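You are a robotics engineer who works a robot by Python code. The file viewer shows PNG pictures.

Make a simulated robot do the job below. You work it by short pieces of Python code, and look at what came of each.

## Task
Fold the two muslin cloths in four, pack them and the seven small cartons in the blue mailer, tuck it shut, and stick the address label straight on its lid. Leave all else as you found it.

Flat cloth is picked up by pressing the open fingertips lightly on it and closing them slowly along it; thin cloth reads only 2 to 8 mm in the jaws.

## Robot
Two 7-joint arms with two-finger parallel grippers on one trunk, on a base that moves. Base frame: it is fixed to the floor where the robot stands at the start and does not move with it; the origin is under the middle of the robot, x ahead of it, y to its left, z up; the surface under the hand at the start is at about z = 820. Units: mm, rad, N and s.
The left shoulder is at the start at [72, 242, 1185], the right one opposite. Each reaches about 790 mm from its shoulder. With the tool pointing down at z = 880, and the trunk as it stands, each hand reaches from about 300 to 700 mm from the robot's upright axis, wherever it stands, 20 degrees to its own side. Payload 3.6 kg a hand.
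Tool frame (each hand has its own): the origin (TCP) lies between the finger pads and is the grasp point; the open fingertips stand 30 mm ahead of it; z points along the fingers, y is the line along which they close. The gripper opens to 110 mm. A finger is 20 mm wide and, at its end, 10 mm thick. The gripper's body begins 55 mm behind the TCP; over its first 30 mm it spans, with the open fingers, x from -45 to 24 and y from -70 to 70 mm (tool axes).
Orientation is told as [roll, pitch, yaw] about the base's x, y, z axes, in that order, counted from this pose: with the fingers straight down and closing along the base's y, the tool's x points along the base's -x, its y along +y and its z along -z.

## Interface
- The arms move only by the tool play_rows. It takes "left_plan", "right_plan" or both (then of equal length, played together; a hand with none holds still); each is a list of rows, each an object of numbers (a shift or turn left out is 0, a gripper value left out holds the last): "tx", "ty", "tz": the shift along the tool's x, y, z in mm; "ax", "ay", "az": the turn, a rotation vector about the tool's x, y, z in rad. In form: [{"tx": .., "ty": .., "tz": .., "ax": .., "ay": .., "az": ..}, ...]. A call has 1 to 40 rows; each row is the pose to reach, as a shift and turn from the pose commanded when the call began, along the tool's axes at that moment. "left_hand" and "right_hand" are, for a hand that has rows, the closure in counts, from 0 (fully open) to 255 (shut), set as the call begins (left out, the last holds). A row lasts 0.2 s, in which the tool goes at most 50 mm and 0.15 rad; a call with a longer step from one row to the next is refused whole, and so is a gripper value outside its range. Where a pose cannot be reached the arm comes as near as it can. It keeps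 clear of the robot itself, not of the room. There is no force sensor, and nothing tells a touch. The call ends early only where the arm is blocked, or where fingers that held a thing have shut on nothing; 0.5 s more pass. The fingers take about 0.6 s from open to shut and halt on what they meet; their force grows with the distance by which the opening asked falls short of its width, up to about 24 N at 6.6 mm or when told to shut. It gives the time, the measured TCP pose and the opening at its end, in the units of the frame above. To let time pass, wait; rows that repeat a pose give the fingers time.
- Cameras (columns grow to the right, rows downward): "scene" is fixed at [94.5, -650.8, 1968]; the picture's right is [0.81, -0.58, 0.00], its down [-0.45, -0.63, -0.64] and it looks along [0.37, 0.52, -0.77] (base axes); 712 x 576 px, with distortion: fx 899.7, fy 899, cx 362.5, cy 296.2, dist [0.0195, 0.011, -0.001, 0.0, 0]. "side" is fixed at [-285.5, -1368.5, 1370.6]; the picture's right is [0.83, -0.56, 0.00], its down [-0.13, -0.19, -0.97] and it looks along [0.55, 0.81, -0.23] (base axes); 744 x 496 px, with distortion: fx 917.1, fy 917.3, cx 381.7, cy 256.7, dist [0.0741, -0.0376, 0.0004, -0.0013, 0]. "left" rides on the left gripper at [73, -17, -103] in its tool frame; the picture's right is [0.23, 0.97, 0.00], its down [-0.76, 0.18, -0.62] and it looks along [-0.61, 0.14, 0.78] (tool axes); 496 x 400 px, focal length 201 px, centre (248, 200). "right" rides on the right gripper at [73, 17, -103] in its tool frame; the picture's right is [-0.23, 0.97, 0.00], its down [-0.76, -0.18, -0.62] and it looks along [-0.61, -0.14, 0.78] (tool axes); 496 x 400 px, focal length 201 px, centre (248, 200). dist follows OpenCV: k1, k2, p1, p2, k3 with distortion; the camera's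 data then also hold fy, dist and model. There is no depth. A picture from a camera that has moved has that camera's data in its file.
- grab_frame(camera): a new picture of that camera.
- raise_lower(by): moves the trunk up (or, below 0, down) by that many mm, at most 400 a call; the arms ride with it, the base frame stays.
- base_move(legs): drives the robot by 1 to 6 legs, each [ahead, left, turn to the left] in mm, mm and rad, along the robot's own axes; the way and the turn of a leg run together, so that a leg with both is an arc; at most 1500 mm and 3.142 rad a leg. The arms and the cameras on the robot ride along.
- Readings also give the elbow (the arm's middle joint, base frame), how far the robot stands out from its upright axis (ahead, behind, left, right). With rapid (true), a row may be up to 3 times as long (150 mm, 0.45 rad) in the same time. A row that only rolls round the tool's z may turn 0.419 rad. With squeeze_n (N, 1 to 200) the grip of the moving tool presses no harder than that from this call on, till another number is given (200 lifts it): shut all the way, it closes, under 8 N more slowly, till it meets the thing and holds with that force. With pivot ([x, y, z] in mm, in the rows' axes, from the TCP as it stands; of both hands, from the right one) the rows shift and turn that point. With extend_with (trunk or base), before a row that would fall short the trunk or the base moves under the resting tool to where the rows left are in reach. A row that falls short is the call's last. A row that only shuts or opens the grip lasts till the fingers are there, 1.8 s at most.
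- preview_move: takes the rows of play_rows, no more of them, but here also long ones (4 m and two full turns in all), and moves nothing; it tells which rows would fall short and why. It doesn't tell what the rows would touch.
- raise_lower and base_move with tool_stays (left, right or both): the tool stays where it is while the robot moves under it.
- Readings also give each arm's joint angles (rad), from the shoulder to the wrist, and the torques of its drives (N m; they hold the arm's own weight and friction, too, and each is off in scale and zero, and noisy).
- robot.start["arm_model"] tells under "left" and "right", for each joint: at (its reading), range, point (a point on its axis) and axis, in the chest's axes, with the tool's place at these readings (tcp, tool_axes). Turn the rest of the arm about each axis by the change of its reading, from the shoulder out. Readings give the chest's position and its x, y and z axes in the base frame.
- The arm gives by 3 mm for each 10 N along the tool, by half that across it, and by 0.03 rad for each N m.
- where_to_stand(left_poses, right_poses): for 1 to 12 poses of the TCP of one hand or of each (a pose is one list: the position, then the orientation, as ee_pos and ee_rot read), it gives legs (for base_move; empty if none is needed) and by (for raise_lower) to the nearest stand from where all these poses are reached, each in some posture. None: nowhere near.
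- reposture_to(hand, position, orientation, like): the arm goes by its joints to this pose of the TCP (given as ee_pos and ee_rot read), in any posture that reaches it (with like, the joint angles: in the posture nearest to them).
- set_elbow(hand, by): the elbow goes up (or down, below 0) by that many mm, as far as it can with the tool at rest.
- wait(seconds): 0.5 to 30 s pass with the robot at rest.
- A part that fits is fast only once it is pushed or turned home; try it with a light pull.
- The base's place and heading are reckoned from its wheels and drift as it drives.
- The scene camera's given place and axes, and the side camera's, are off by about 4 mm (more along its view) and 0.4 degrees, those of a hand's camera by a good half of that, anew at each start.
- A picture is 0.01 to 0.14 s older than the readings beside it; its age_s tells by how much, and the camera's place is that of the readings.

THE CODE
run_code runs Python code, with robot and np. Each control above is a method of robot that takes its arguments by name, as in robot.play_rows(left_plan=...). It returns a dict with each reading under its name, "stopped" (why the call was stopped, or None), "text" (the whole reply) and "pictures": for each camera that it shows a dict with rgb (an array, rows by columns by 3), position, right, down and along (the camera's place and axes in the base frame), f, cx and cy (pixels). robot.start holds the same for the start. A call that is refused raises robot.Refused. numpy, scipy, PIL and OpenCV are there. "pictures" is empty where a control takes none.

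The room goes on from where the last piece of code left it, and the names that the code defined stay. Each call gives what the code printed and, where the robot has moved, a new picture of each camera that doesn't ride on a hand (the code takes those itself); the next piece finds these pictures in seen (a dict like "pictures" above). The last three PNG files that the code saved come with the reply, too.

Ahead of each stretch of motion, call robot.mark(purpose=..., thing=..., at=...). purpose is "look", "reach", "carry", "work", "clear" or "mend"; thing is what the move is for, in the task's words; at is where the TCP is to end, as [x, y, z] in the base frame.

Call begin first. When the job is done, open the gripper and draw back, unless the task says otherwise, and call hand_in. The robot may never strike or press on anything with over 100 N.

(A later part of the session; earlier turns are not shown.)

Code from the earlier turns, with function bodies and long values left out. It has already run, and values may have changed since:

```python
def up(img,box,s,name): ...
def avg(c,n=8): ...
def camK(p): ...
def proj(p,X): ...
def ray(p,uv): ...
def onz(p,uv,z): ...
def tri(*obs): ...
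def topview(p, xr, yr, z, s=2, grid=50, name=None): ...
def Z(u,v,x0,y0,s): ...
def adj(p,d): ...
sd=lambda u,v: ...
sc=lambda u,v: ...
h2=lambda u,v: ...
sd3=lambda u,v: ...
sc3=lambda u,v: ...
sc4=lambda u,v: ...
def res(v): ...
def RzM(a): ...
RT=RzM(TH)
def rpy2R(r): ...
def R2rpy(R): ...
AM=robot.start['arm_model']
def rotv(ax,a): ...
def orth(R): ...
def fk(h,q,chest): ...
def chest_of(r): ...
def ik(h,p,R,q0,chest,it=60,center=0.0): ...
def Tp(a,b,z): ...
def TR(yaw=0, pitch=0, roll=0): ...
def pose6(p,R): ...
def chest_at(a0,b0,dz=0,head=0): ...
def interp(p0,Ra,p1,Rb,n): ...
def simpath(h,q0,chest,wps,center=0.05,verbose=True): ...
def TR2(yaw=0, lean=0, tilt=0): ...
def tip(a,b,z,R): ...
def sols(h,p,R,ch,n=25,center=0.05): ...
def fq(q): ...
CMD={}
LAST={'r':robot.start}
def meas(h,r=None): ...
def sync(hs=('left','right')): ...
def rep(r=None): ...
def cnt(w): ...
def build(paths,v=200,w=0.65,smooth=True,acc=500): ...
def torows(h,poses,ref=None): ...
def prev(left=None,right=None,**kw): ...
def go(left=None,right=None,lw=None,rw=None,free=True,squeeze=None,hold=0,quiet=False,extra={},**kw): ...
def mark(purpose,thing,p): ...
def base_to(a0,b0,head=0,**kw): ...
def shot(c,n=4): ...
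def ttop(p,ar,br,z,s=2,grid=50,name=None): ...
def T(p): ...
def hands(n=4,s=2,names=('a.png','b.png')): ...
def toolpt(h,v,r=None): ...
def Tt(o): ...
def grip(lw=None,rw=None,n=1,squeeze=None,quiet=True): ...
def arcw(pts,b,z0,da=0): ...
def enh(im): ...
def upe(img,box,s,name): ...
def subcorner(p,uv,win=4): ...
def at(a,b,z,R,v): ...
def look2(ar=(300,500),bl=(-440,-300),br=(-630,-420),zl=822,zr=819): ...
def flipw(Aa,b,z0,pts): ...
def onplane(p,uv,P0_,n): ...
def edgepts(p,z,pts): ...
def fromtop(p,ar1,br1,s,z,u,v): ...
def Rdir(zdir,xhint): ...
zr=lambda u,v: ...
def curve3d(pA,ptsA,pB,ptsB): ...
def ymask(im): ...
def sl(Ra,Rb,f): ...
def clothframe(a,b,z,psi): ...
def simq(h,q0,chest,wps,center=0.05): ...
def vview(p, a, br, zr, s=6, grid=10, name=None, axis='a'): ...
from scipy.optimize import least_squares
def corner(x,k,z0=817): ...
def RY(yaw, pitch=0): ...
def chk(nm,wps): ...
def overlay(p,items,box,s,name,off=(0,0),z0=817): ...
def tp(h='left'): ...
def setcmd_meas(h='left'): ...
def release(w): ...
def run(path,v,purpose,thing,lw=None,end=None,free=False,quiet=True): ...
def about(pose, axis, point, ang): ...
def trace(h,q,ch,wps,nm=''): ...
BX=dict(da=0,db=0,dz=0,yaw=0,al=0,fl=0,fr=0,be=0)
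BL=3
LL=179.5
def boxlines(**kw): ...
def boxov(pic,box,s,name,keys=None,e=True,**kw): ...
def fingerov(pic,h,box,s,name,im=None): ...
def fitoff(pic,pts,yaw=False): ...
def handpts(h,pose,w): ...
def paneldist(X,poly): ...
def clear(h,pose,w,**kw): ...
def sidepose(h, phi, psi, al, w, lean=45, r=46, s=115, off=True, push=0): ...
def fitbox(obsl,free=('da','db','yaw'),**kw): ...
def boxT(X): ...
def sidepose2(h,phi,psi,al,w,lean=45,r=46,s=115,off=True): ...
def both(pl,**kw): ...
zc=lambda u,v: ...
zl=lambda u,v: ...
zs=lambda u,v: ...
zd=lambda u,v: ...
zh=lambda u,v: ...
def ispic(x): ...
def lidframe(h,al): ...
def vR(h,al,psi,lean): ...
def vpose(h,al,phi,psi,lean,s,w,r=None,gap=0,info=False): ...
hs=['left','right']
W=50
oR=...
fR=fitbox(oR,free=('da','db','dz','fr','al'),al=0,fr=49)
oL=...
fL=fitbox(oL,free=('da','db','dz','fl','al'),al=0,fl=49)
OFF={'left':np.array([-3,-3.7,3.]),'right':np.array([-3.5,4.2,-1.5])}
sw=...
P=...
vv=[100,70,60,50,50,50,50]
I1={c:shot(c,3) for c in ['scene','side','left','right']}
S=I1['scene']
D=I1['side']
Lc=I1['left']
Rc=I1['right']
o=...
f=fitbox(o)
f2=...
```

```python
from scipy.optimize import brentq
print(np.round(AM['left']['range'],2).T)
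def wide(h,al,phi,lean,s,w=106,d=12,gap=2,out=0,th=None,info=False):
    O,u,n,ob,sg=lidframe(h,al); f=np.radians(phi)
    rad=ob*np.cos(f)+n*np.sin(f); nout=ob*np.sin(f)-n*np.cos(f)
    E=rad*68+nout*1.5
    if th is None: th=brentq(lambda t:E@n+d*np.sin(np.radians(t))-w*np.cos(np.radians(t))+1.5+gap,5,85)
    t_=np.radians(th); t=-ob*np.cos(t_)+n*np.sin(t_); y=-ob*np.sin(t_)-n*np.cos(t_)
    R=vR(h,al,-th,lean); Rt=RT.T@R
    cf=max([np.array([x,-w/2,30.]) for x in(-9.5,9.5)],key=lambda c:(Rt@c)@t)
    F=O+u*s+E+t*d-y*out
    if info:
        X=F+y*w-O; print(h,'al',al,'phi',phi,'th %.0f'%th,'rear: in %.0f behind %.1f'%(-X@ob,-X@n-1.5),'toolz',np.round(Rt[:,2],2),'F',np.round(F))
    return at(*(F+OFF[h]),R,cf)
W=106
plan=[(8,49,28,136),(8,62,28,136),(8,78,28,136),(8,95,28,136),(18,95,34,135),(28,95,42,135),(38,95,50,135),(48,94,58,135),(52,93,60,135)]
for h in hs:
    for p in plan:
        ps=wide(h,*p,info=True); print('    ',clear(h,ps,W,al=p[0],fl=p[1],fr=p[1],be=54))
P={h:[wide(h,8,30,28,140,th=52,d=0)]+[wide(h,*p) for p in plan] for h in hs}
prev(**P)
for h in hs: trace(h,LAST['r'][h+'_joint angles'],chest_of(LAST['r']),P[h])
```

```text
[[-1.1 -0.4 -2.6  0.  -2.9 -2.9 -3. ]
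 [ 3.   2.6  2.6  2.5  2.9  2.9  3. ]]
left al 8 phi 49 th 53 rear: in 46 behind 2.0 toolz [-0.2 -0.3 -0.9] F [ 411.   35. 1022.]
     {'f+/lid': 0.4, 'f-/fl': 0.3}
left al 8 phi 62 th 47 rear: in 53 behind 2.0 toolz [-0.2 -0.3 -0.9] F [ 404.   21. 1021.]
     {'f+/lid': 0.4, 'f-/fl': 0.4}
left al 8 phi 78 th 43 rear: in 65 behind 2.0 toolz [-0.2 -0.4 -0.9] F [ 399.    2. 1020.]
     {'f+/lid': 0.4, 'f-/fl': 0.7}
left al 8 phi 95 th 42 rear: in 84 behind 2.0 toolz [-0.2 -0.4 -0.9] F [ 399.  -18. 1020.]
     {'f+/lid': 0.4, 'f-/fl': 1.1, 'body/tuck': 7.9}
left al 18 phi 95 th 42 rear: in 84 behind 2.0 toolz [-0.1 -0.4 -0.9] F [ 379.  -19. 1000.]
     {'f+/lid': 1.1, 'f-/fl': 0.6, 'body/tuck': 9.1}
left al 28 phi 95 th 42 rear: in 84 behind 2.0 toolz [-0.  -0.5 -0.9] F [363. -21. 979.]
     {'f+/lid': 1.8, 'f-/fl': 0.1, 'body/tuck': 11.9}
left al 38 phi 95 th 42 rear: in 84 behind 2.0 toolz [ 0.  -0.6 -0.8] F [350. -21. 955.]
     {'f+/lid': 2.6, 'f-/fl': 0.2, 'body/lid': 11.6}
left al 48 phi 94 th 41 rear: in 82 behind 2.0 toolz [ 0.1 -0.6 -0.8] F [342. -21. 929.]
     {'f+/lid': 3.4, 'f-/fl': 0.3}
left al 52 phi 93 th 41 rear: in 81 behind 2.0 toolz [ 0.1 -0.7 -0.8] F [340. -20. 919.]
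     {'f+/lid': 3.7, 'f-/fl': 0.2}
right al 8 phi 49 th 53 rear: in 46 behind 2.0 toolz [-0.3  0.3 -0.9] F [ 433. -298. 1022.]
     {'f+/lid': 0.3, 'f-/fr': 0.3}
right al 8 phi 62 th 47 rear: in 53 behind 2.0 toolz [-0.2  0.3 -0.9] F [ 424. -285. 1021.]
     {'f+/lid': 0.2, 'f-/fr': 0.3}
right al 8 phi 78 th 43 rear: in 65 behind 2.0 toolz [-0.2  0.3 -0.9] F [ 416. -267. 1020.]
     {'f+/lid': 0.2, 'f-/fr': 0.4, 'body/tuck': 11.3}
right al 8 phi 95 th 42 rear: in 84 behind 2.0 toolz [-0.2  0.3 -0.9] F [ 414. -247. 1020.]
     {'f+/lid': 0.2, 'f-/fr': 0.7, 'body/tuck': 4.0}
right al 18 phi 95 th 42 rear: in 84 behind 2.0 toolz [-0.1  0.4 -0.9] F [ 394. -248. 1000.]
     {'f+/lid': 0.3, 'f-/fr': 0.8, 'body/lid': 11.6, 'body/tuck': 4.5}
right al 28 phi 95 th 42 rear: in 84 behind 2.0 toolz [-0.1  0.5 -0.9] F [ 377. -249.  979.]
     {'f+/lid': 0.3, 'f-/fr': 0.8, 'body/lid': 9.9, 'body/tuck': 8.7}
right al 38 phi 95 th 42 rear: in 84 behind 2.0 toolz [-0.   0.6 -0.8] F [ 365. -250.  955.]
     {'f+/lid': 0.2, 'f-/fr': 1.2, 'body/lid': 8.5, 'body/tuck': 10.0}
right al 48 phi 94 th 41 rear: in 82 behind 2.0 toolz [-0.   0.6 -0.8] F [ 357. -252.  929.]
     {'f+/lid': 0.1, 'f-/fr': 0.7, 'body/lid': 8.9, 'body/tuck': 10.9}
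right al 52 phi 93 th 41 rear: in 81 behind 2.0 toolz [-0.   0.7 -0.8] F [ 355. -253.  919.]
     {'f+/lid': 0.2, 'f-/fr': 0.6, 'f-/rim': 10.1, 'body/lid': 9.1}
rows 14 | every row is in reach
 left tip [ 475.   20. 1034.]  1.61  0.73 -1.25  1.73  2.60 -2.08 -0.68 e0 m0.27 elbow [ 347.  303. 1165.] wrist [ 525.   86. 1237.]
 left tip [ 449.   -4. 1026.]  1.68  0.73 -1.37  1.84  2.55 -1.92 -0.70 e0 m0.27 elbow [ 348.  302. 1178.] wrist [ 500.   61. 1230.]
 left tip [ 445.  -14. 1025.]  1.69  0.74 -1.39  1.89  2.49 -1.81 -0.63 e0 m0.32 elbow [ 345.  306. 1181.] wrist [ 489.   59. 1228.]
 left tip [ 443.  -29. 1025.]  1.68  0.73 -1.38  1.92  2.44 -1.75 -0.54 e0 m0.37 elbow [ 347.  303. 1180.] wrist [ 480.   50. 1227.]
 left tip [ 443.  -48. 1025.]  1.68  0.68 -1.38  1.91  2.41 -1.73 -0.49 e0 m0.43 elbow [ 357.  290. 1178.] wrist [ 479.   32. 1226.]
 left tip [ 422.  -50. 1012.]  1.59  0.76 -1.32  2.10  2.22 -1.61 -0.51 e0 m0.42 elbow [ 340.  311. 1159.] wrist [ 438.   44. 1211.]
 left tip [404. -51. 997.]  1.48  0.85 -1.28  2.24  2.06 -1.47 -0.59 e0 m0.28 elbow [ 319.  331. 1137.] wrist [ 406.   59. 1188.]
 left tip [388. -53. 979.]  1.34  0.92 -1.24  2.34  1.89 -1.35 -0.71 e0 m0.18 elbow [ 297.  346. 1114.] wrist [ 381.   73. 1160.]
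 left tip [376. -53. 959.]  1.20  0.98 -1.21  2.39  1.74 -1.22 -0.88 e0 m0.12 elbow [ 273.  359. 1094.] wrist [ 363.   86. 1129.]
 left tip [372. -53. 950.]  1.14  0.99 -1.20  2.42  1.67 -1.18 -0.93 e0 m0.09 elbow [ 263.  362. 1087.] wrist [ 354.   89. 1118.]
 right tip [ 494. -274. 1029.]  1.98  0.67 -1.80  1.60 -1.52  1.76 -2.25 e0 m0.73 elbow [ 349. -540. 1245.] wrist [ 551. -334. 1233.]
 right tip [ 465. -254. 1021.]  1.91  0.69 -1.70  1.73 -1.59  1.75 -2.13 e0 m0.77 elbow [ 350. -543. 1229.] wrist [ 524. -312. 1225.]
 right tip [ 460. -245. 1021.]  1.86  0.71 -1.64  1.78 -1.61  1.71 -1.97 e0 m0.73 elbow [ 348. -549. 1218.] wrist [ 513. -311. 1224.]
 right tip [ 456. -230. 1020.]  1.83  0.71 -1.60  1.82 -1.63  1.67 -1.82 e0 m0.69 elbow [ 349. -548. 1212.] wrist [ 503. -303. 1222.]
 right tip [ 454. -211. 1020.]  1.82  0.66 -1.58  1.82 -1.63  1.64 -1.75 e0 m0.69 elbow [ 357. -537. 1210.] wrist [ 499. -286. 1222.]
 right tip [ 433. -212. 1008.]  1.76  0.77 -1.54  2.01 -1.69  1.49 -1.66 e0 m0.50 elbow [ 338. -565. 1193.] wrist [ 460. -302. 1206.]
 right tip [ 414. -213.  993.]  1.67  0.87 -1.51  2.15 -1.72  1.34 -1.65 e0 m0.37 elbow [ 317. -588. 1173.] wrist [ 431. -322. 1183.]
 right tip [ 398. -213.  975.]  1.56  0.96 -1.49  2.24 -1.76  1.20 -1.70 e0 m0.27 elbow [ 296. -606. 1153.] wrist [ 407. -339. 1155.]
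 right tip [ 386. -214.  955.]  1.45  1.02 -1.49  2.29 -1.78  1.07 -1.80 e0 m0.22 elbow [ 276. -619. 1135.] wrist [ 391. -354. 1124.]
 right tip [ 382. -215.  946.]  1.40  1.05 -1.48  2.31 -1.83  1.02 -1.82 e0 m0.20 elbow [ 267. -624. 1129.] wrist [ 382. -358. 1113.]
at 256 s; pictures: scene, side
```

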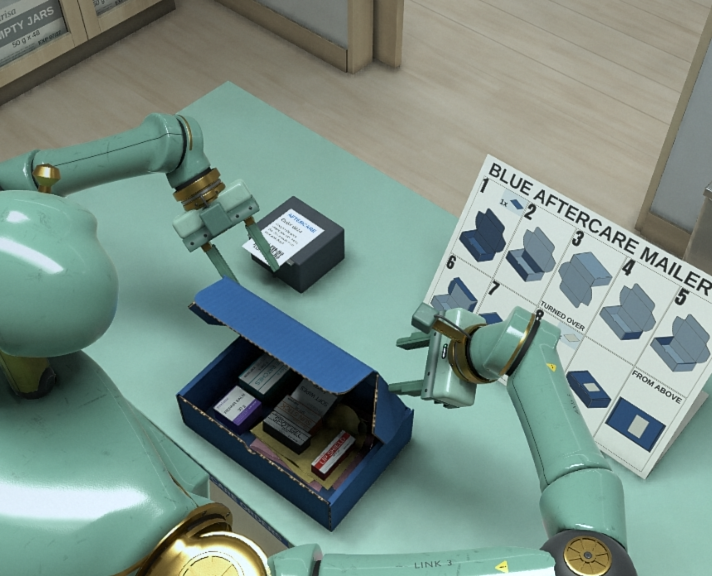

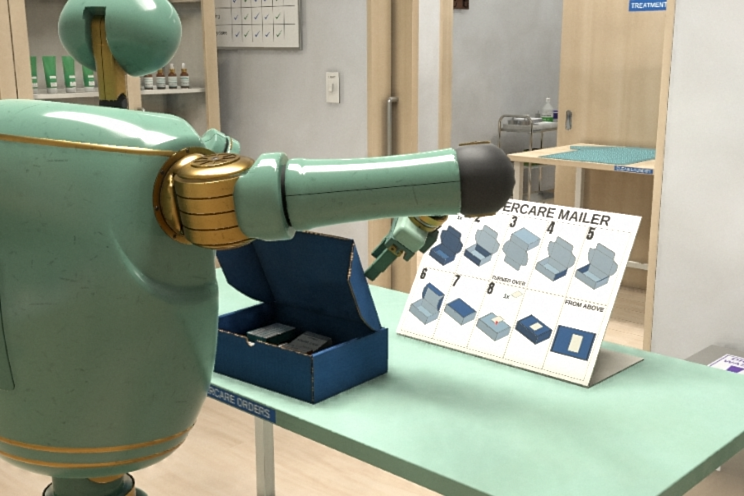

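```python
def tuckpose(al,be,tau,b=-70,r=56,w=106,lean=0,out=0,info=False,yaw=-90):
    O,u,n,ob,sg=lidframe('left',al); f=np.radians(be)
    rad=u*np.cos(f)+n*np.sin(f); nout=u*np.sin(f)-n*np.cos(f)
    R=RT@RzM(np.radians(BX['yaw']))@RT.T@TR2(yaw,-lean,-tau); Rt=RT.T@R
    cf=min([np.array([x,-w/2-y,30.]) for x in(-9,9) for y in (0,8)],key=lambda c:(Rt@c)@nout); cf[0]=0
    Q=O+u*LL+ob*(b-BL)+rad*r+nout*(1.5+out)
    if info:
        X=Q+Rt@(np.array([0,w/2,30])-cf)-O; print('al',al,'be',be,'Q',np.round(Q),'cf',cf,'rear tip: above lid %.0f s %.0f'%(-X@n-1.5,X@u))
    return at(*(Q+OFF['left']),R,cf)
TK=[(53,54,8),(54,70,10),(55,90,15),(57,108,20),(63,108,20),(69,106,20)]
for p in TK: ps=tuckpose(*p,info=True); print('   ',clear('left',ps,106,al=p[0],be=p[1],fl=90,fr=90))
for a0,b0 in[(22,-125),(-25,-125),(-50,-125)]:
    ch=chest_at(a0,b0); print(a0,b0)
    for h in hs:
        q=simq(h,LAST['r'][h+'_joint angles'],ch,[P[h][0]])[0]
        wp=[P[h][0],P[h][4],P[h][-1]]+([tuckpose(*TK[0],out=15),tuckpose(*TK[2]),tuckpose(*TK[-1])] if h=='left' else [])
        trace(h,q,ch,wp)
for h in hs:
    print(h,'now',np.round(T(meas(h)[0])),[np.round(T(vpose(h,al,58,-25,50,s,50,r=r)[0])) for al,s,r in[(23,130,4),(14,132,8),(4,135,14)]])
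```

```text
al 53 be 54 Q [300. -84. 989.] cf [  0. -53.  30.] rear tip: above lid 29 s 139
    {'f-/tuck': 5.3}
al 54 be 70 Q [305. -84. 971.] cf [  0. -53.  30.] rear tip: above lid 23 s 126
    {'f-/tuck': 5.8}
al 55 be 90 Q [317. -83. 953.] cf [  0. -53.  30.] rear tip: above lid 24 s 113
    {'f-/tuck': 5.9}
al 57 be 108 Q [330. -82. 940.] cf [  0. -53.  30.] rear tip: above lid 29 s 100
    {'f-/tuck': 5.4}
al 63 be 108 Q [327. -83. 922.] cf [  0. -53.  30.] rear tip: above lid 22 s 91
    {'f-/tuck': 5.2}
al 69 be 106 Q [323. -83. 904.] cf [  0. -53.  30.] rear tip: above lid 14 s 86
    {'f-/tuck': 5.0, 'f-/rim': 8.0}
22 -125
 left tip [ 475.   20. 1034.]  1.69  0.74 -1.36  1.73  2.59 -1.97 -0.76 e0 m0.27 elbow [ 345.  307. 1184.] wrist [ 525.   86. 1237.]
 left tip [ 443.  -48. 1025.]  1.67  0.67 -1.38  1.91  2.40 -1.73 -0.49 e0 m0.30 elbow [ 357.  290. 1179.] wrist [ 479.   32. 1226.]
 left tip [372. -53. 950.]  1.13  0.98 -1.20  2.42  1.66 -1.19 -0.93 e0 m0.10 elbow [ 263.  362. 1085.] wrist [ 354.   89. 1118.]
 left tip [ 345.  -85. 1013.]  1.98  0.33 -1.62  2.29  2.22 -1.80  1.01 e8 m0.02 elbow [ 390.  191. 1264.] wrist [ 314.  -87. 1231.]
 left tip [365. -84. 970.]  1.93  0.30 -1.76  2.32  1.96 -1.77  1.07 e0 m0.20 elbow [ 396.  181. 1246.] wrist [ 308.  -87. 1183.]
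 left tip [370. -83. 925.]  1.83  0.25 -1.87  2.33  1.74 -1.81  1.19 e0 m0.18 elbow [ 404.  168. 1211.] wrist [ 295.  -88. 1132.]
 right tip [ 494. -274. 1029.]  1.92  0.69 -1.72  1.60 -1.60  1.81 -2.25 e0 m0.75 elbow [ 350. -542. 1234.] wrist [ 551. -334. 1233.]
 right tip [ 454. -211. 1020.]  1.83  0.67 -1.60  1.83 -1.62  1.63 -1.75 e0 m0.69 elbow [ 356. -537. 1214.] wrist [ 499. -286. 1222.]
 right tip [ 382. -215.  946.]  1.44  1.06 -1.53  2.31 -1.81  0.99 -1.82 e0 m0.20 elbow [ 268. -623. 1137.] wrist [ 382. -358. 1113.]
-25 -125
 left tip [ 475.   20. 1034.]  1.69  0.64 -1.36  1.49  2.60 -2.06 -0.84 e0 m0.26 elbow [ 316.  280. 1183.] wrist [ 525.   86. 1237.]
 left tip [ 443.  -48. 1025.]  1.65  0.60 -1.35  1.70  2.43 -1.81 -0.58 e0 m0.28 elbow [ 322.  269. 1174.] wrist [ 479.   32. 1226.]
 left tip [372. -53. 950.]  1.11  0.91 -1.12  2.24  1.77 -1.25 -1.04 e0 m0.27 elbow [ 230.  347. 1074.] wrist [ 354.   89. 1118.]
 left tip [ 345.  -85. 1013.]  1.94  0.36 -1.62  2.15  2.21 -1.84  0.86 e0 m0.17 elbow [ 344.  200. 1250.] wrist [ 314.  -87. 1231.]
 left tip [365. -84. 970.]  1.87  0.34 -1.72  2.18  1.95 -1.80  0.90 e0 m0.34 elbow [ 349.  196. 1228.] wrist [ 308.  -87. 1183.]
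 left tip [370. -83. 925.]  1.77  0.32 -1.81  2.20  1.72 -1.81  0.99 e0 m0.31 elbow [ 354.  189. 1194.] wrist [ 295.  -88. 1132.]
 right tip [ 494. -274. 1029.]  1.92  0.57 -1.75  1.34 -1.60  1.88 -2.42 e0 m0.58 elbow [ 322. -510. 1236.] wrist [ 551. -334. 1233.]
 right tip [ 454. -211. 1020.]  1.84  0.59 -1.62  1.60 -1.61  1.68 -1.91 e0 m0.65 elbow [ 322. -515. 1216.] wrist [ 499. -286. 1222.]
 right tip [ 382. -215.  946.]  1.45  0.98 -1.50  2.13 -1.71  1.03 -1.97 e0 m0.38 elbow [ 239. -609. 1135.] wrist [ 382. -358. 1113.]
-50 -125
 left tip [ 475.   20. 1034.]  1.68  0.57 -1.34  1.35  2.61 -2.11 -0.88 e0 m0.26 elbow [ 301.  262. 1183.] wrist [ 525.   86. 1237.]
 left tip [ 443.  -48. 1025.]  1.64  0.55 -1.33  1.57  2.43 -1.86 -0.63 e0 m0.28 elbow [ 304.  256. 1171.] wrist [ 479.   32. 1226.]
 left tip [372. -53. 950.]  1.10  0.86 -1.07  2.15  1.81 -1.30 -1.10 e0 m0.37 elbow [ 213.  337. 1067.] wrist [ 354.   89. 1118.]
 left tip [ 345.  -85. 1013.]  1.91  0.37 -1.61  2.06  2.20 -1.87  0.78 e0 m0.26 elbow [ 320.  202. 1243.] wrist [ 314.  -87. 1231.]
 left tip [365. -84. 970.]  1.84  0.36 -1.70  2.10  1.94 -1.81  0.81 e0 m0.42 elbow [ 324.  199. 1220.] wrist [ 308.  -87. 1183.]
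 left tip [370. -83. 925.]  1.73  0.34 -1.77  2.12  1.71 -1.81  0.89 e0 m0.39 elbow [ 327.  195. 1185.] wrist [ 295.  -88. 1132.]
 right tip [ 494. -274. 1029.]  1.92  0.49 -1.78  1.18 -1.60  1.92 -2.52 e0 m0.48 elbow [ 307. -489. 1236.] wrist [ 551. -334. 1233.]
 right tip [ 454. -211. 1020.]  1.84  0.53 -1.64  1.47 -1.61  1.71 -2.00 e0 m0.55 elbow [ 305. -500. 1217.] wrist [ 499. -286. 1222.]
 right tip [ 382. -215.  946.]  1.45  0.94 -1.49  2.03 -1.67  1.06 -2.05 e0 m0.48 elbow [ 225. -600. 1133.] wrist [ 382. -358. 1113.]
left now [ 471.   15. 1032.] [array([ 468.,   12., 1045.]), array([ 487.,   15., 1047.]), array([ 507.,   20., 1048.])]
right now [ 490. -266. 1025.] [array([ 486., -267., 1040.]), array([ 505., -268., 1043.]), array([ 526., -270., 1043.])]
at 256 s; pictures: none, as the robot has not moved
```

```python
P={h:[vpose(h,al,58,-25,50,s,50,r=r) for al,s,r in[(22,130,4),(13,132,8)]]+[vpose(h,4,45,-32,43,136,50,r=20),vpose(h,4,17,-46,31,138,50,r=50)] for h in hs}
if prev(**P,v=[60,80,100,120]):
    mark('mend','the mailer lid and its side flaps',P['right'][-1][0])
    go(**P,v=[60,80,100,120],free=True)
    base_to(-25,-125,tool_stays='both')
I2={c:shot(c,3) for c in ['scene','side','left','right']}
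up(I2['scene']['rgb'],(160,150,520,540),3,'s1.png')
upe(I2['left']['rgb'],(0,0,496,400),2.2,'s2.png')
upe(I2['right']['rgb'],(0,0,496,400),2.2,'s3.png')
```

```text
rows 8 | every row is in reach
t 257.9 stopped: None
left  tcp [ 499.3   39.4 1059.9] tip [ 490.8   28.1 1033.4] w 50.2 q  1.50  0.70 -1.13  1.60  2.66 -2.17 -0.61 elbow [ 346.7  297.4 1147. ] dev [-1.6 -0.3  0.9] [ 0.  -0.2 -0. ]
right tcp [ 521.4 -289.8 1055.9] tip [ 511.3 -279.8 1029.5] w 50.2 q  2.05  0.61 -1.99  1.43 -1.30  1.73 -2.33 elbow [ 354.4 -524.  1265. ] dev [-0.6  0.6  1.4] [-0.1  0.2  0.1]
base [ -19.9 -126.9    0. ] 0.12073350849585163
t 259.7 stopped: None
left  tcp [ 499.3   39.6 1059.2] tip [ 490.8   28.2 1032.8] w 50.2 q  1.55  0.58 -1.15  1.33  2.67 -2.25 -0.69 elbow [ 319.2  266.9 1154. ] dev [0. 0. 0.] [-0.  0.  0.]
right tcp [ 521.5 -289.6 1055.2] tip [ 511.5 -279.5 1028.8] w 50.2 q  2.00  0.47 -2.00  1.13 -1.32  1.85 -2.52 elbow [ 328.2 -485.4 1257. ] dev [0. 0. 0.] [ 0. -0. -0.]
at 260 s; pictures: scene, side, s1.png, s2.png, s3.png
```

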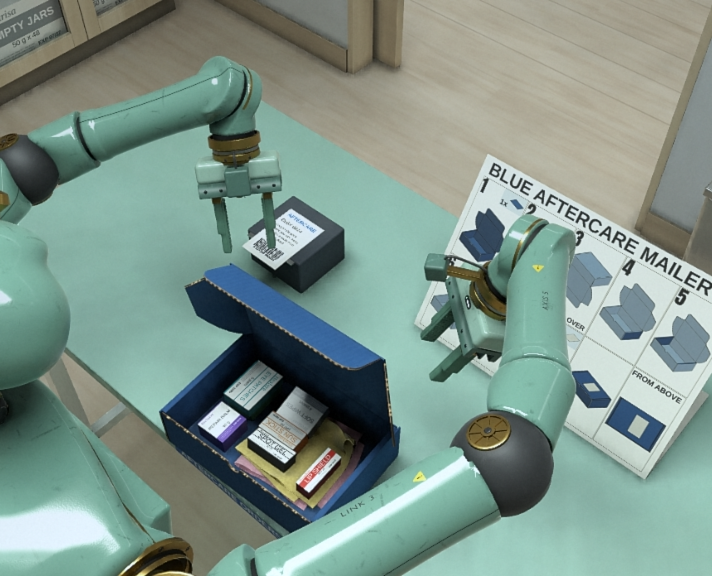

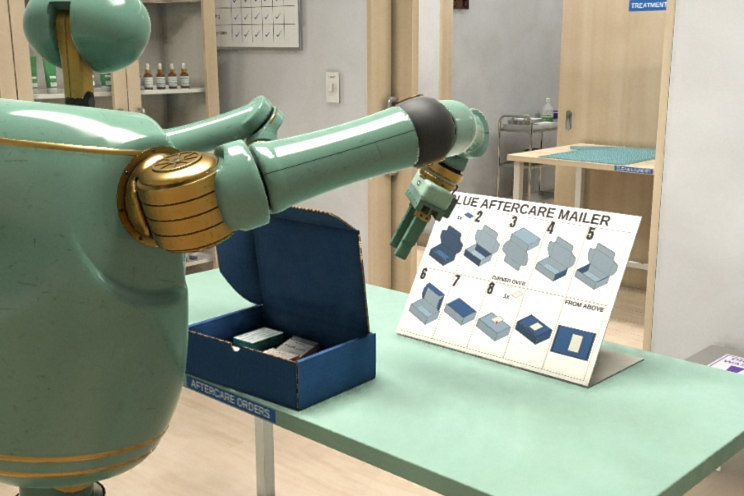

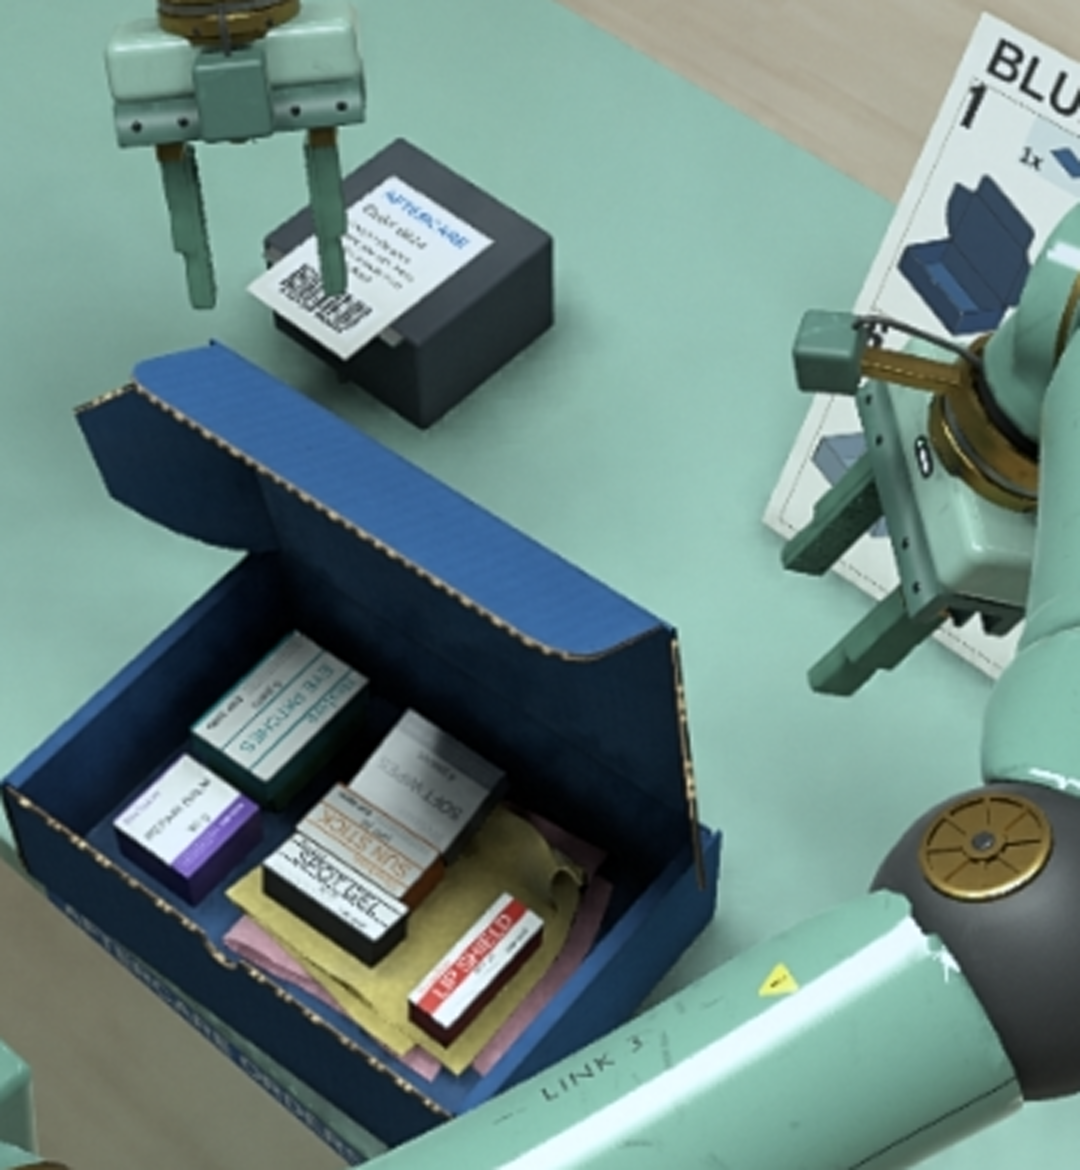

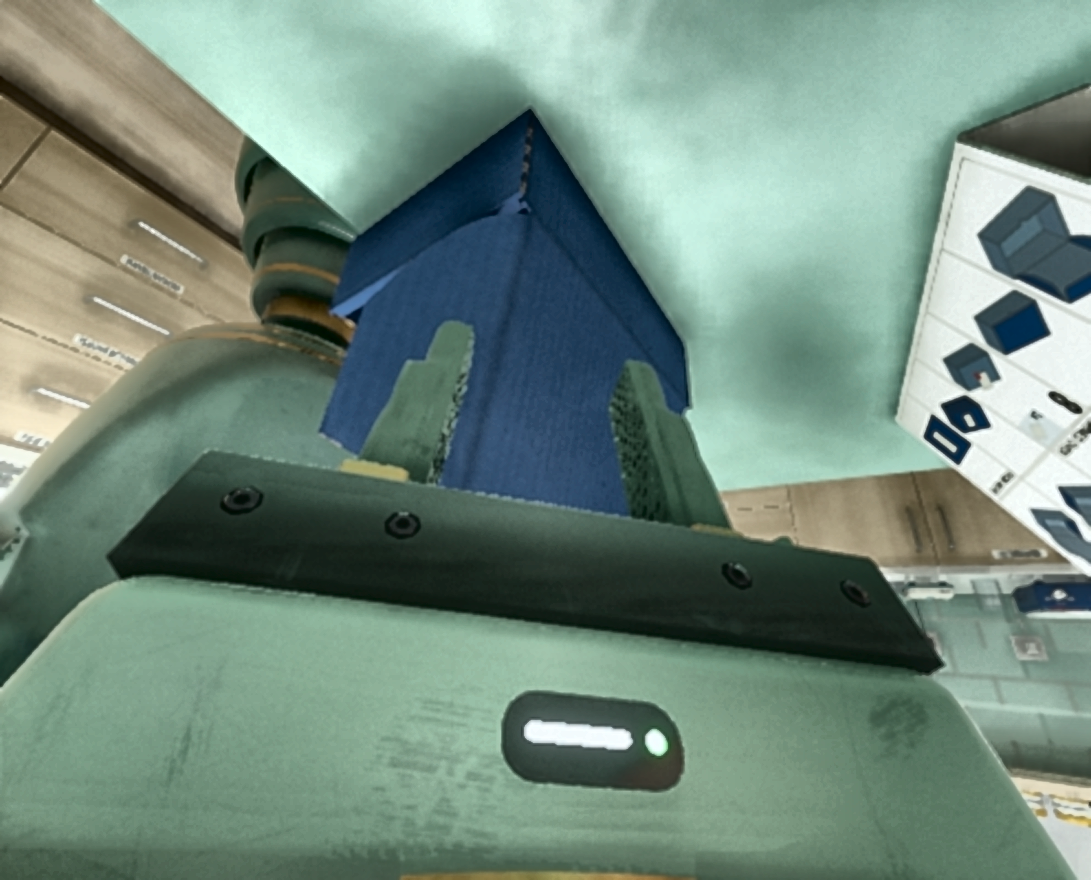

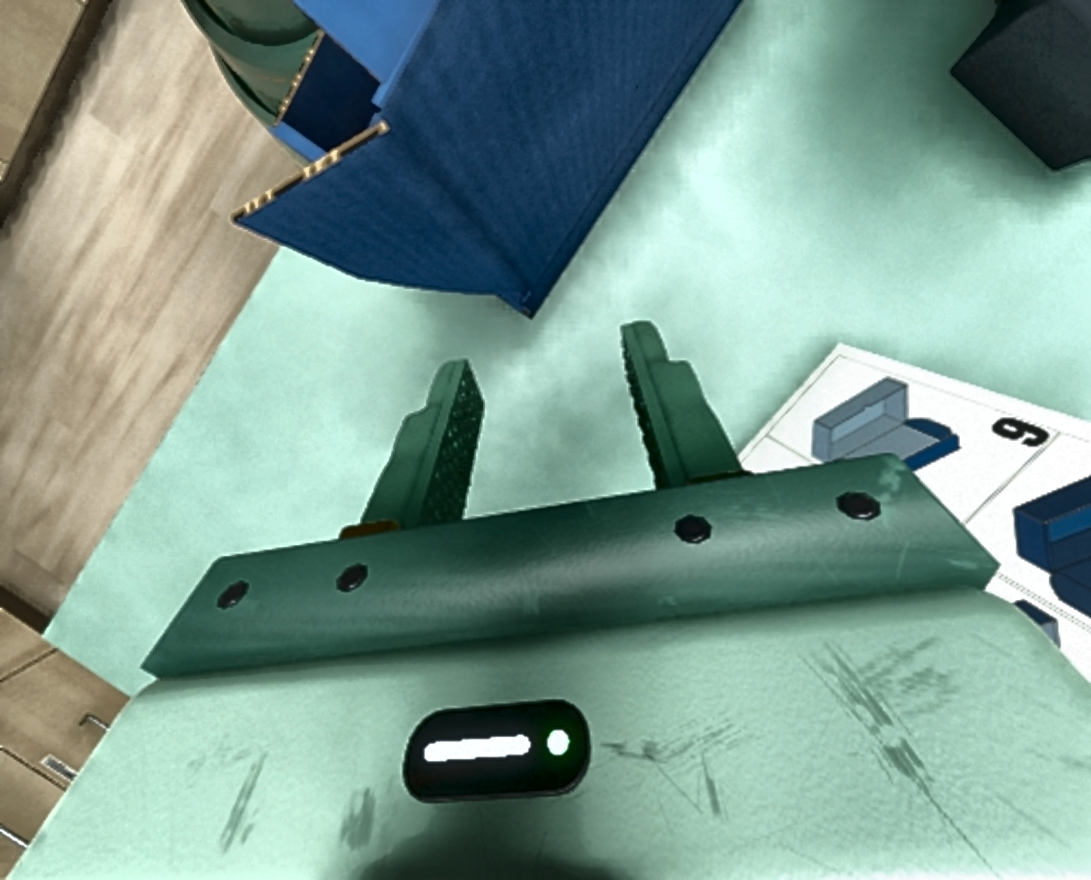

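```python
S=I2['scene'];D=I2['side'];Lc=I2['left'];Rc=I2['right']
up(D['rgb'],(170,180,410,420),4.5,'s2.png'); zd=lambda u,v:Z(u,v,170,180,4.5)
o=[(S,'rim',0,zs(2,785)),(S,'foot',0,zs(26,871)),(S,'rim',2,zs(721,832)),(S,'foot',2,zs(713,918)),(D,'foot',3,(298.3,409.5)),(D,'foot',2,(375.3,376.5))]
f=fitbox(o); BX.update(f)
f2=fitbox([(S,'fl',7,zs(76,409)),(S,'fl',6,zs(112,495)),(S,'fr',7,zs(693,800)),(S,'fr',6,zs(703,887)),(S,'lid',2,zs(672,627)),(S,'lid',1,zs(212,341))],free=('al','fl','fr'),al=10,fl=50,fr=50)
boxov(S,(150,150,510,550),3,'s1.png',be=54,**f2)
boxov(D,(170,180,410,420),4.5,'s2.png',be=54,**f2)
boxov(Rc,(0,0,496,400),2.2,'s3.png',be=54,**f2)
print(np.round(boxlines()['foot'][:4]))
```

```text
{'da': np.float64(-63.1), 'db': np.float64(-11.5), 'yaw': np.float64(3.5)} res 2.17
{'al': np.float64(7.7), 'fl': np.float64(50.7), 'fr': np.float64(49.6)} res 4.92
[[ 273.   -3.  817.]
 [ 459.    8.  817.]
 [ 476. -271.  817.]
 [ 290. -282.  817.]]
at 260 s; pictures: s1.png, s2.png, s3.png
```

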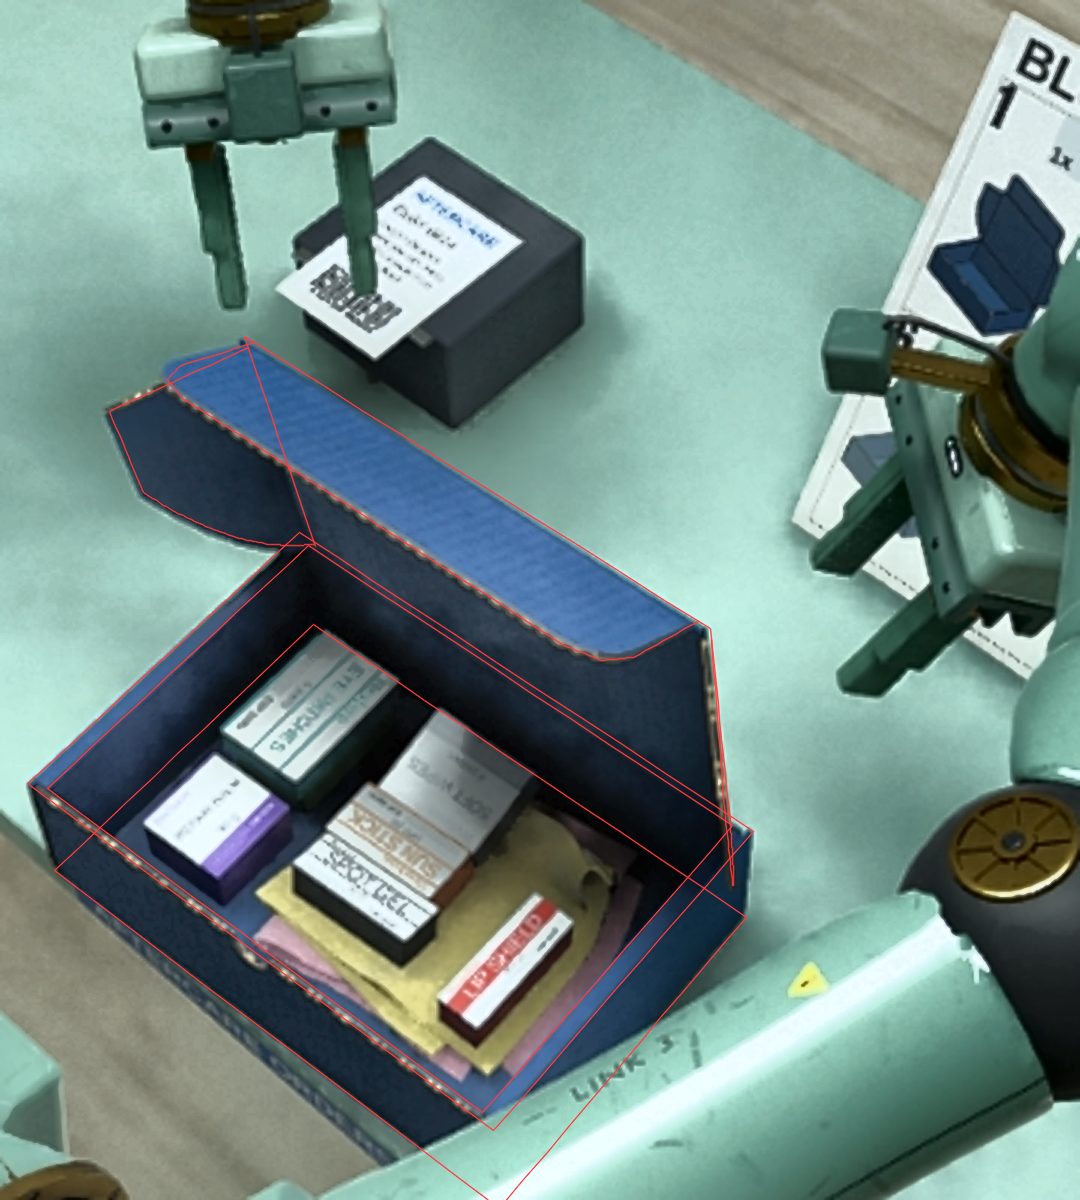

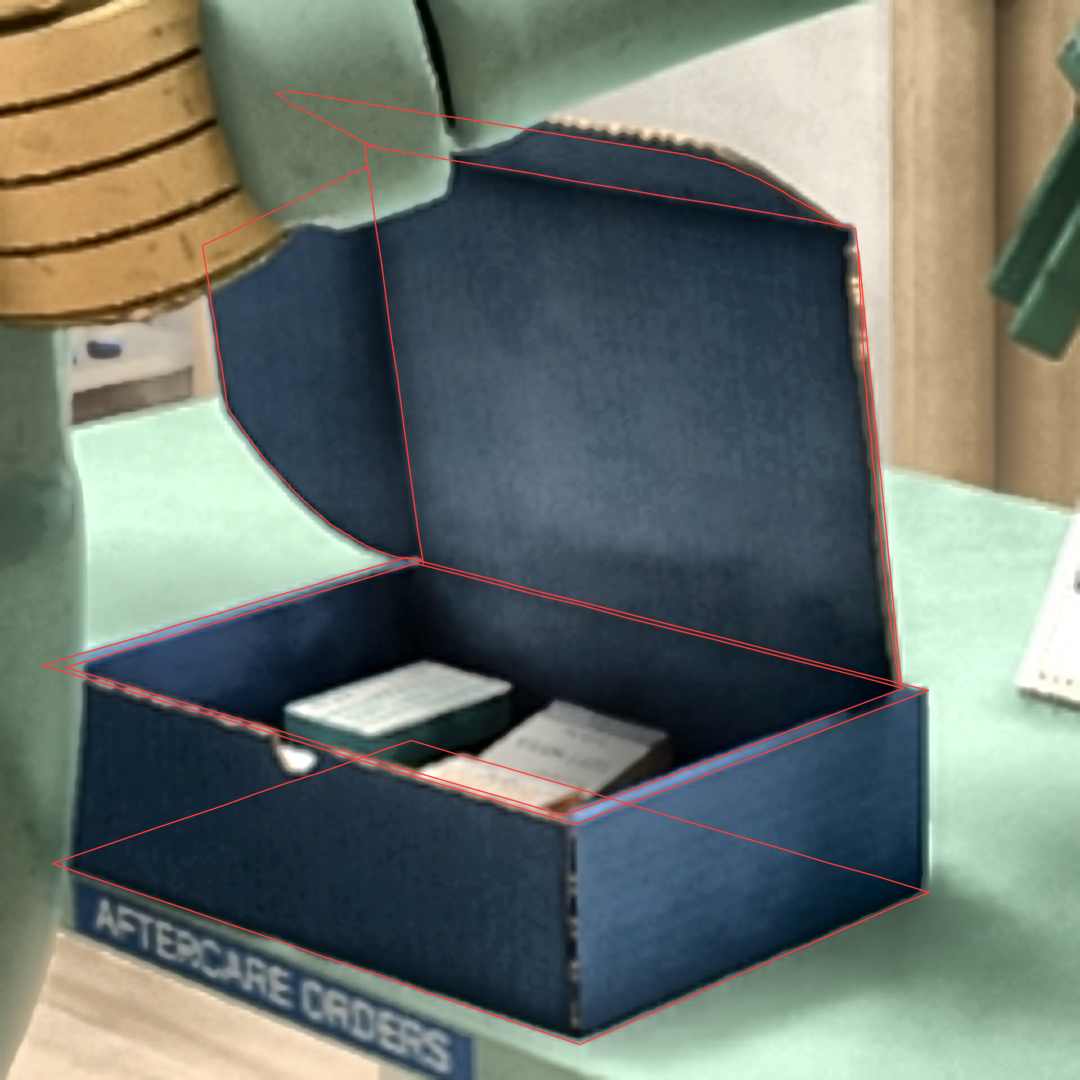

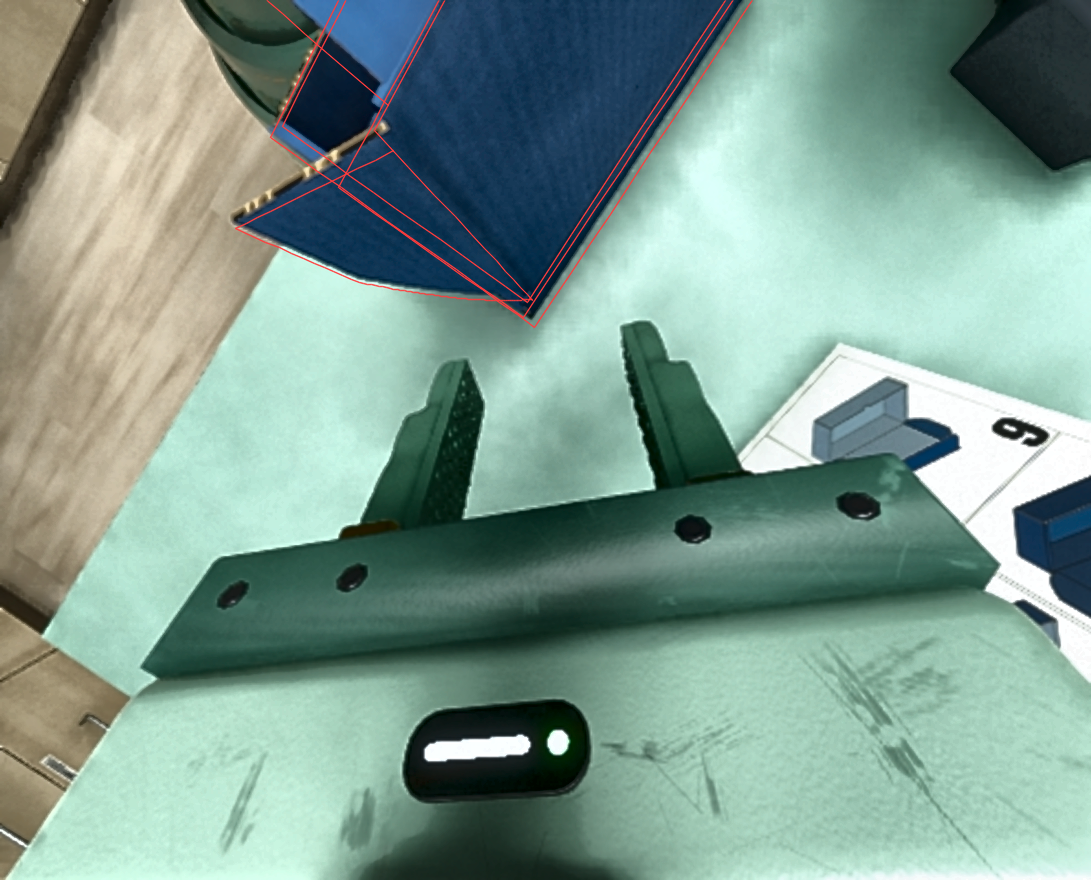

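```python
upe(Rc['rgb'],(90,20,270,160),6,'s1.png'); upe(Lc['rgb'],(130,30,330,230),5,'s2.png')
```

```text
at 260 s; pictures: s1.png, s2.png
```

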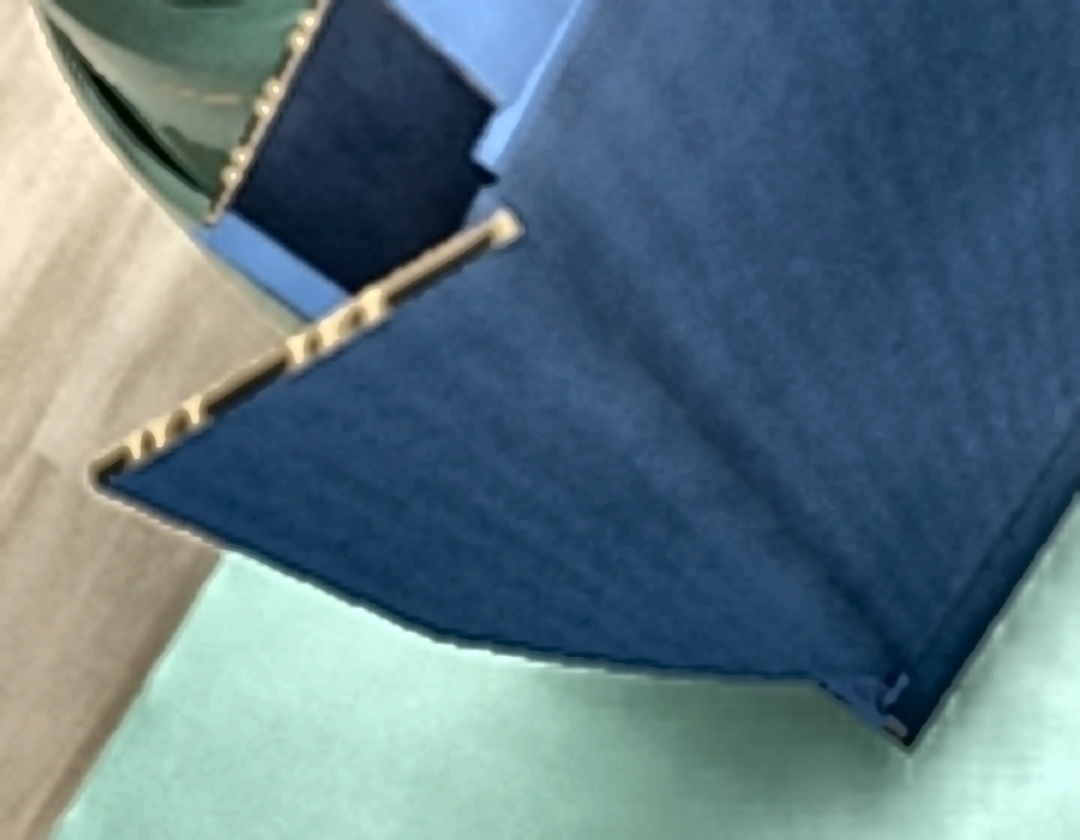

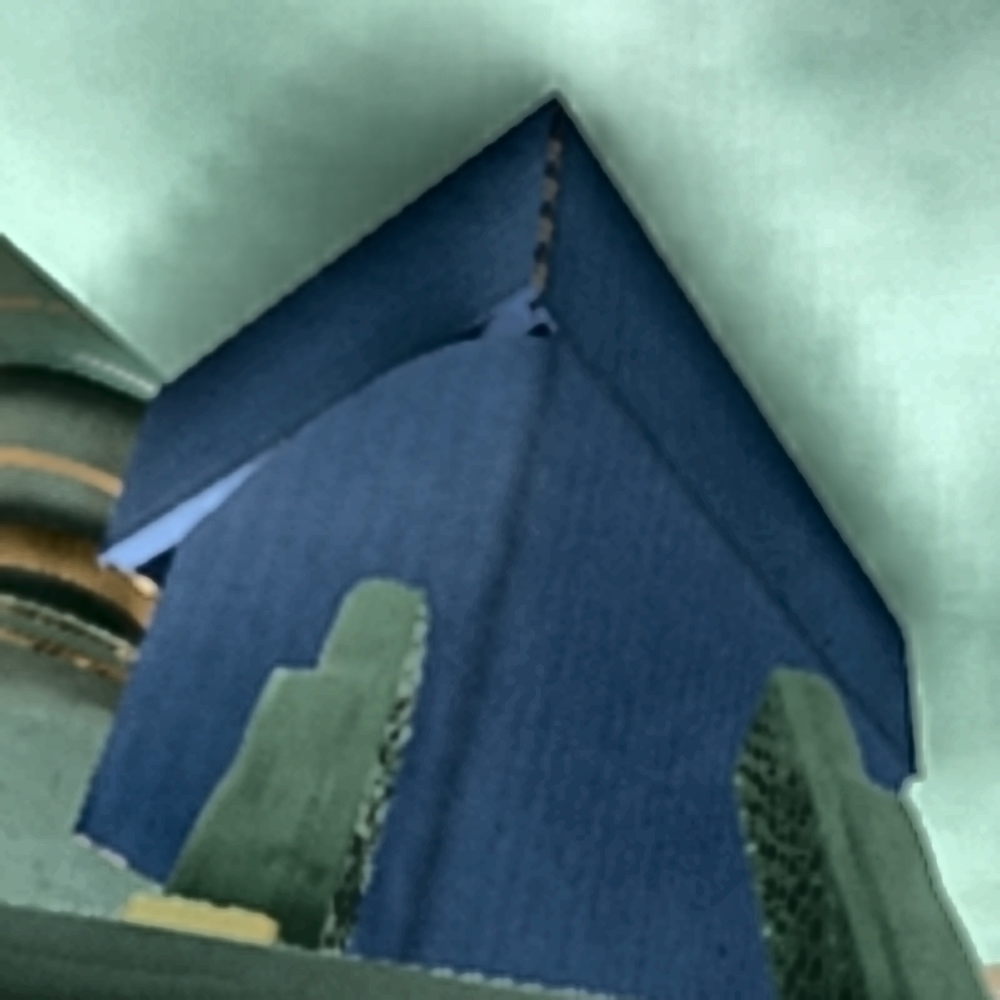

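```python
zr=lambda u,v:Z(u,v,90,20,6); zl=lambda u,v:Z(u,v,130,30,5)
oR=[(Rc,'rim',3,zr(197,238)),(Rc,'rim',2,zr(909,748)),(Rc,'fr',7,zr(92,477)),(Rc,'fr',6,zr(440,641))]
oL=[(Lc,'rim',0,zl(98,558)),(Lc,'foot',1,zl(555,90)),(Lc,'rim',1,zl(537,289)),(Lc,'fl',7,zl(75,833)),(Lc,'fl',6,zl(177,548)),(Lc,'foot',2,zl(906,638)),(Lc,'rim',2,zl(917,777))]
L0=boxlines(**f2)
print('world corners',np.round(L0['fl'][7],1),np.round(L0['fr'][7],1))
for free in [('da','db','dz'),('da','db','dz','al'),('da','db','dz','al','F')]:
    for nm,ob_,key in[('R',oR,'fr'),('L',oL,'fl')]:
        fr_=tuple(key if x=='F' else x for x in free); kw={k:v for k,v in f2.items() if k not in fr_}
        kw2=dict(f2); r=fitbox(ob_,free=fr_,**kw2) if False else None
        def fun(x):
            L=boxlines(**{**f2,**dict(zip(fr_,x))}); return np.concatenate([proj(p,L[k][i]@RT.T)[0]-np.array(uv) for p,k,i,uv in ob_])
        s_=least_squares(fun,[{**BX,**f2}[k] for k in fr_]); L=boxlines(**{**f2,**dict(zip(fr_,s_.x))})
        print(nm,dict(zip(fr_,np.round(s_.x,1).tolist())),'res %.1f'%np.abs(s_.fun).max(),'corner off',np.round(L[key][7]-L0[key][7],1))
for h,pic,uv,key in[('right',Rc,zr(92,477),'fr'),('left',Lc,zl(75,833),'fl')]:
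    print(h,'ray at z',np.round(T(onz(pic,uv,L0[key][7][2]+OFF[h][2]))-L0[key][7],1))
```

```text
world corners [ 383.3   35.4 1035.1] [ 405.2 -307.  1035.2]
R {'da': -59.2, 'db': -8.3, 'dz': 7.9} res 1.0 corner off [3.9 3.2 7.9]
L {'da': -68.1, 'db': -11.3, 'dz': 4.3} res 1.5 corner off [-5.   0.2  4.3]
R {'da': -59.1, 'db': -8.6, 'dz': 6.8, 'al': 8.6} res 1.0 corner off [1.8 2.8 5.7]
L {'da': -67.8, 'db': -11.9, 'dz': 4.5, 'al': 9.4} res 1.1 corner off [-8.8 -0.7  2.3]
R {'da': -58.6, 'db': -9.0, 'dz': 7.8, 'al': 7.9, 'fr': 50.6} res 1.0 corner off [3.4 3.3 7.6]
L {'da': -67.8, 'db': -11.9, 'dz': 4.5, 'al': 9.9, 'fl': 51.5} res 1.2 corner off [-10.5  -1.5   1.6]
right ray at z [-3.5  1.6 -1.5]
left ray at z [-6.9  0.1  3. ]
at 260 s; pictures: none, as the robot has not moved
```

```python
OFF={'left':np.array([-5,-2.3,3.]),'right':np.array([-1,3.2,1.])}
AL=8.5
P={h:[wide(h,AL,24,29,137,d=15,th=51,out=14),wide(h,AL,42,28,136,d=15,th=51,out=7),wide(h,AL,52,28,136,d=15,gap=2.5),wide(h,AL,62,28,136,d=15,gap=2.5),wide(h,AL,73,28,136,d=14,gap=2.5)] for h in hs}
for h in hs:
    B=build({h:P[h][:3]},v=30)[h]
    print(h,[min(list(clear(h,b,106,al=AL,fl=50.5,fr=50,be=54).values())+[12]) for b in B])
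vv=[120,70,35,35,35]
if prev(**P,v=vv):
    mark('work','the side flaps of the mailer',P['right'][-1][0])
    go(**P,v=vv,lw=106,rw=106,free=False)
I3={c:shot(c,3) for c in ['scene','side','left','right']}
up(I3['scene']['rgb'],(150,150,510,550),3,'s1.png')
upe(I3['left']['rgb'],(0,0,496,400),2.2,'s2.png')
upe(I3['right']['rgb'],(0,0,496,400),2.2,'s3.png')
```

```text
left [12, 12, 12, 12, 12, 12, 12, 12, 12, 12, 12, 12, 9.3, 5.7, 2.8, 0.8, 0.5, 0.5]
right [12, 12, 12, 12, 12, 12, 12, 12, 12, 12, 12, 12, 12, 9.2, 6.6, 4.6, 1.6, 0.3]
rows 10 | every row is in reach
t 262.2 stopped: None
left  tcp [ 410.5  -15.2 1052.5] tip [ 405.6  -25.9 1024.9] w 106.9 q  1.48  0.67 -1.13  1.88  2.42 -1.98 -0.41 elbow [ 303.2  290.2 1138.2] dev [0.  1.1 0.6] [0.2 0.1 0.1]
right tcp [ 429.2 -249.9 1049.6] tip [ 423.  -239.9 1022. ] w 106.9 q  2.05  0.69 -1.90  1.77 -1.38  1.47 -1.89 elbow [ 294.6 -542.1 1265. ] dev [-0.  -0.1 -0.3] [ 0.   0.2 -0.3]
at 262 s; pictures: scene, side, s1.png, s2.png, s3.png
```

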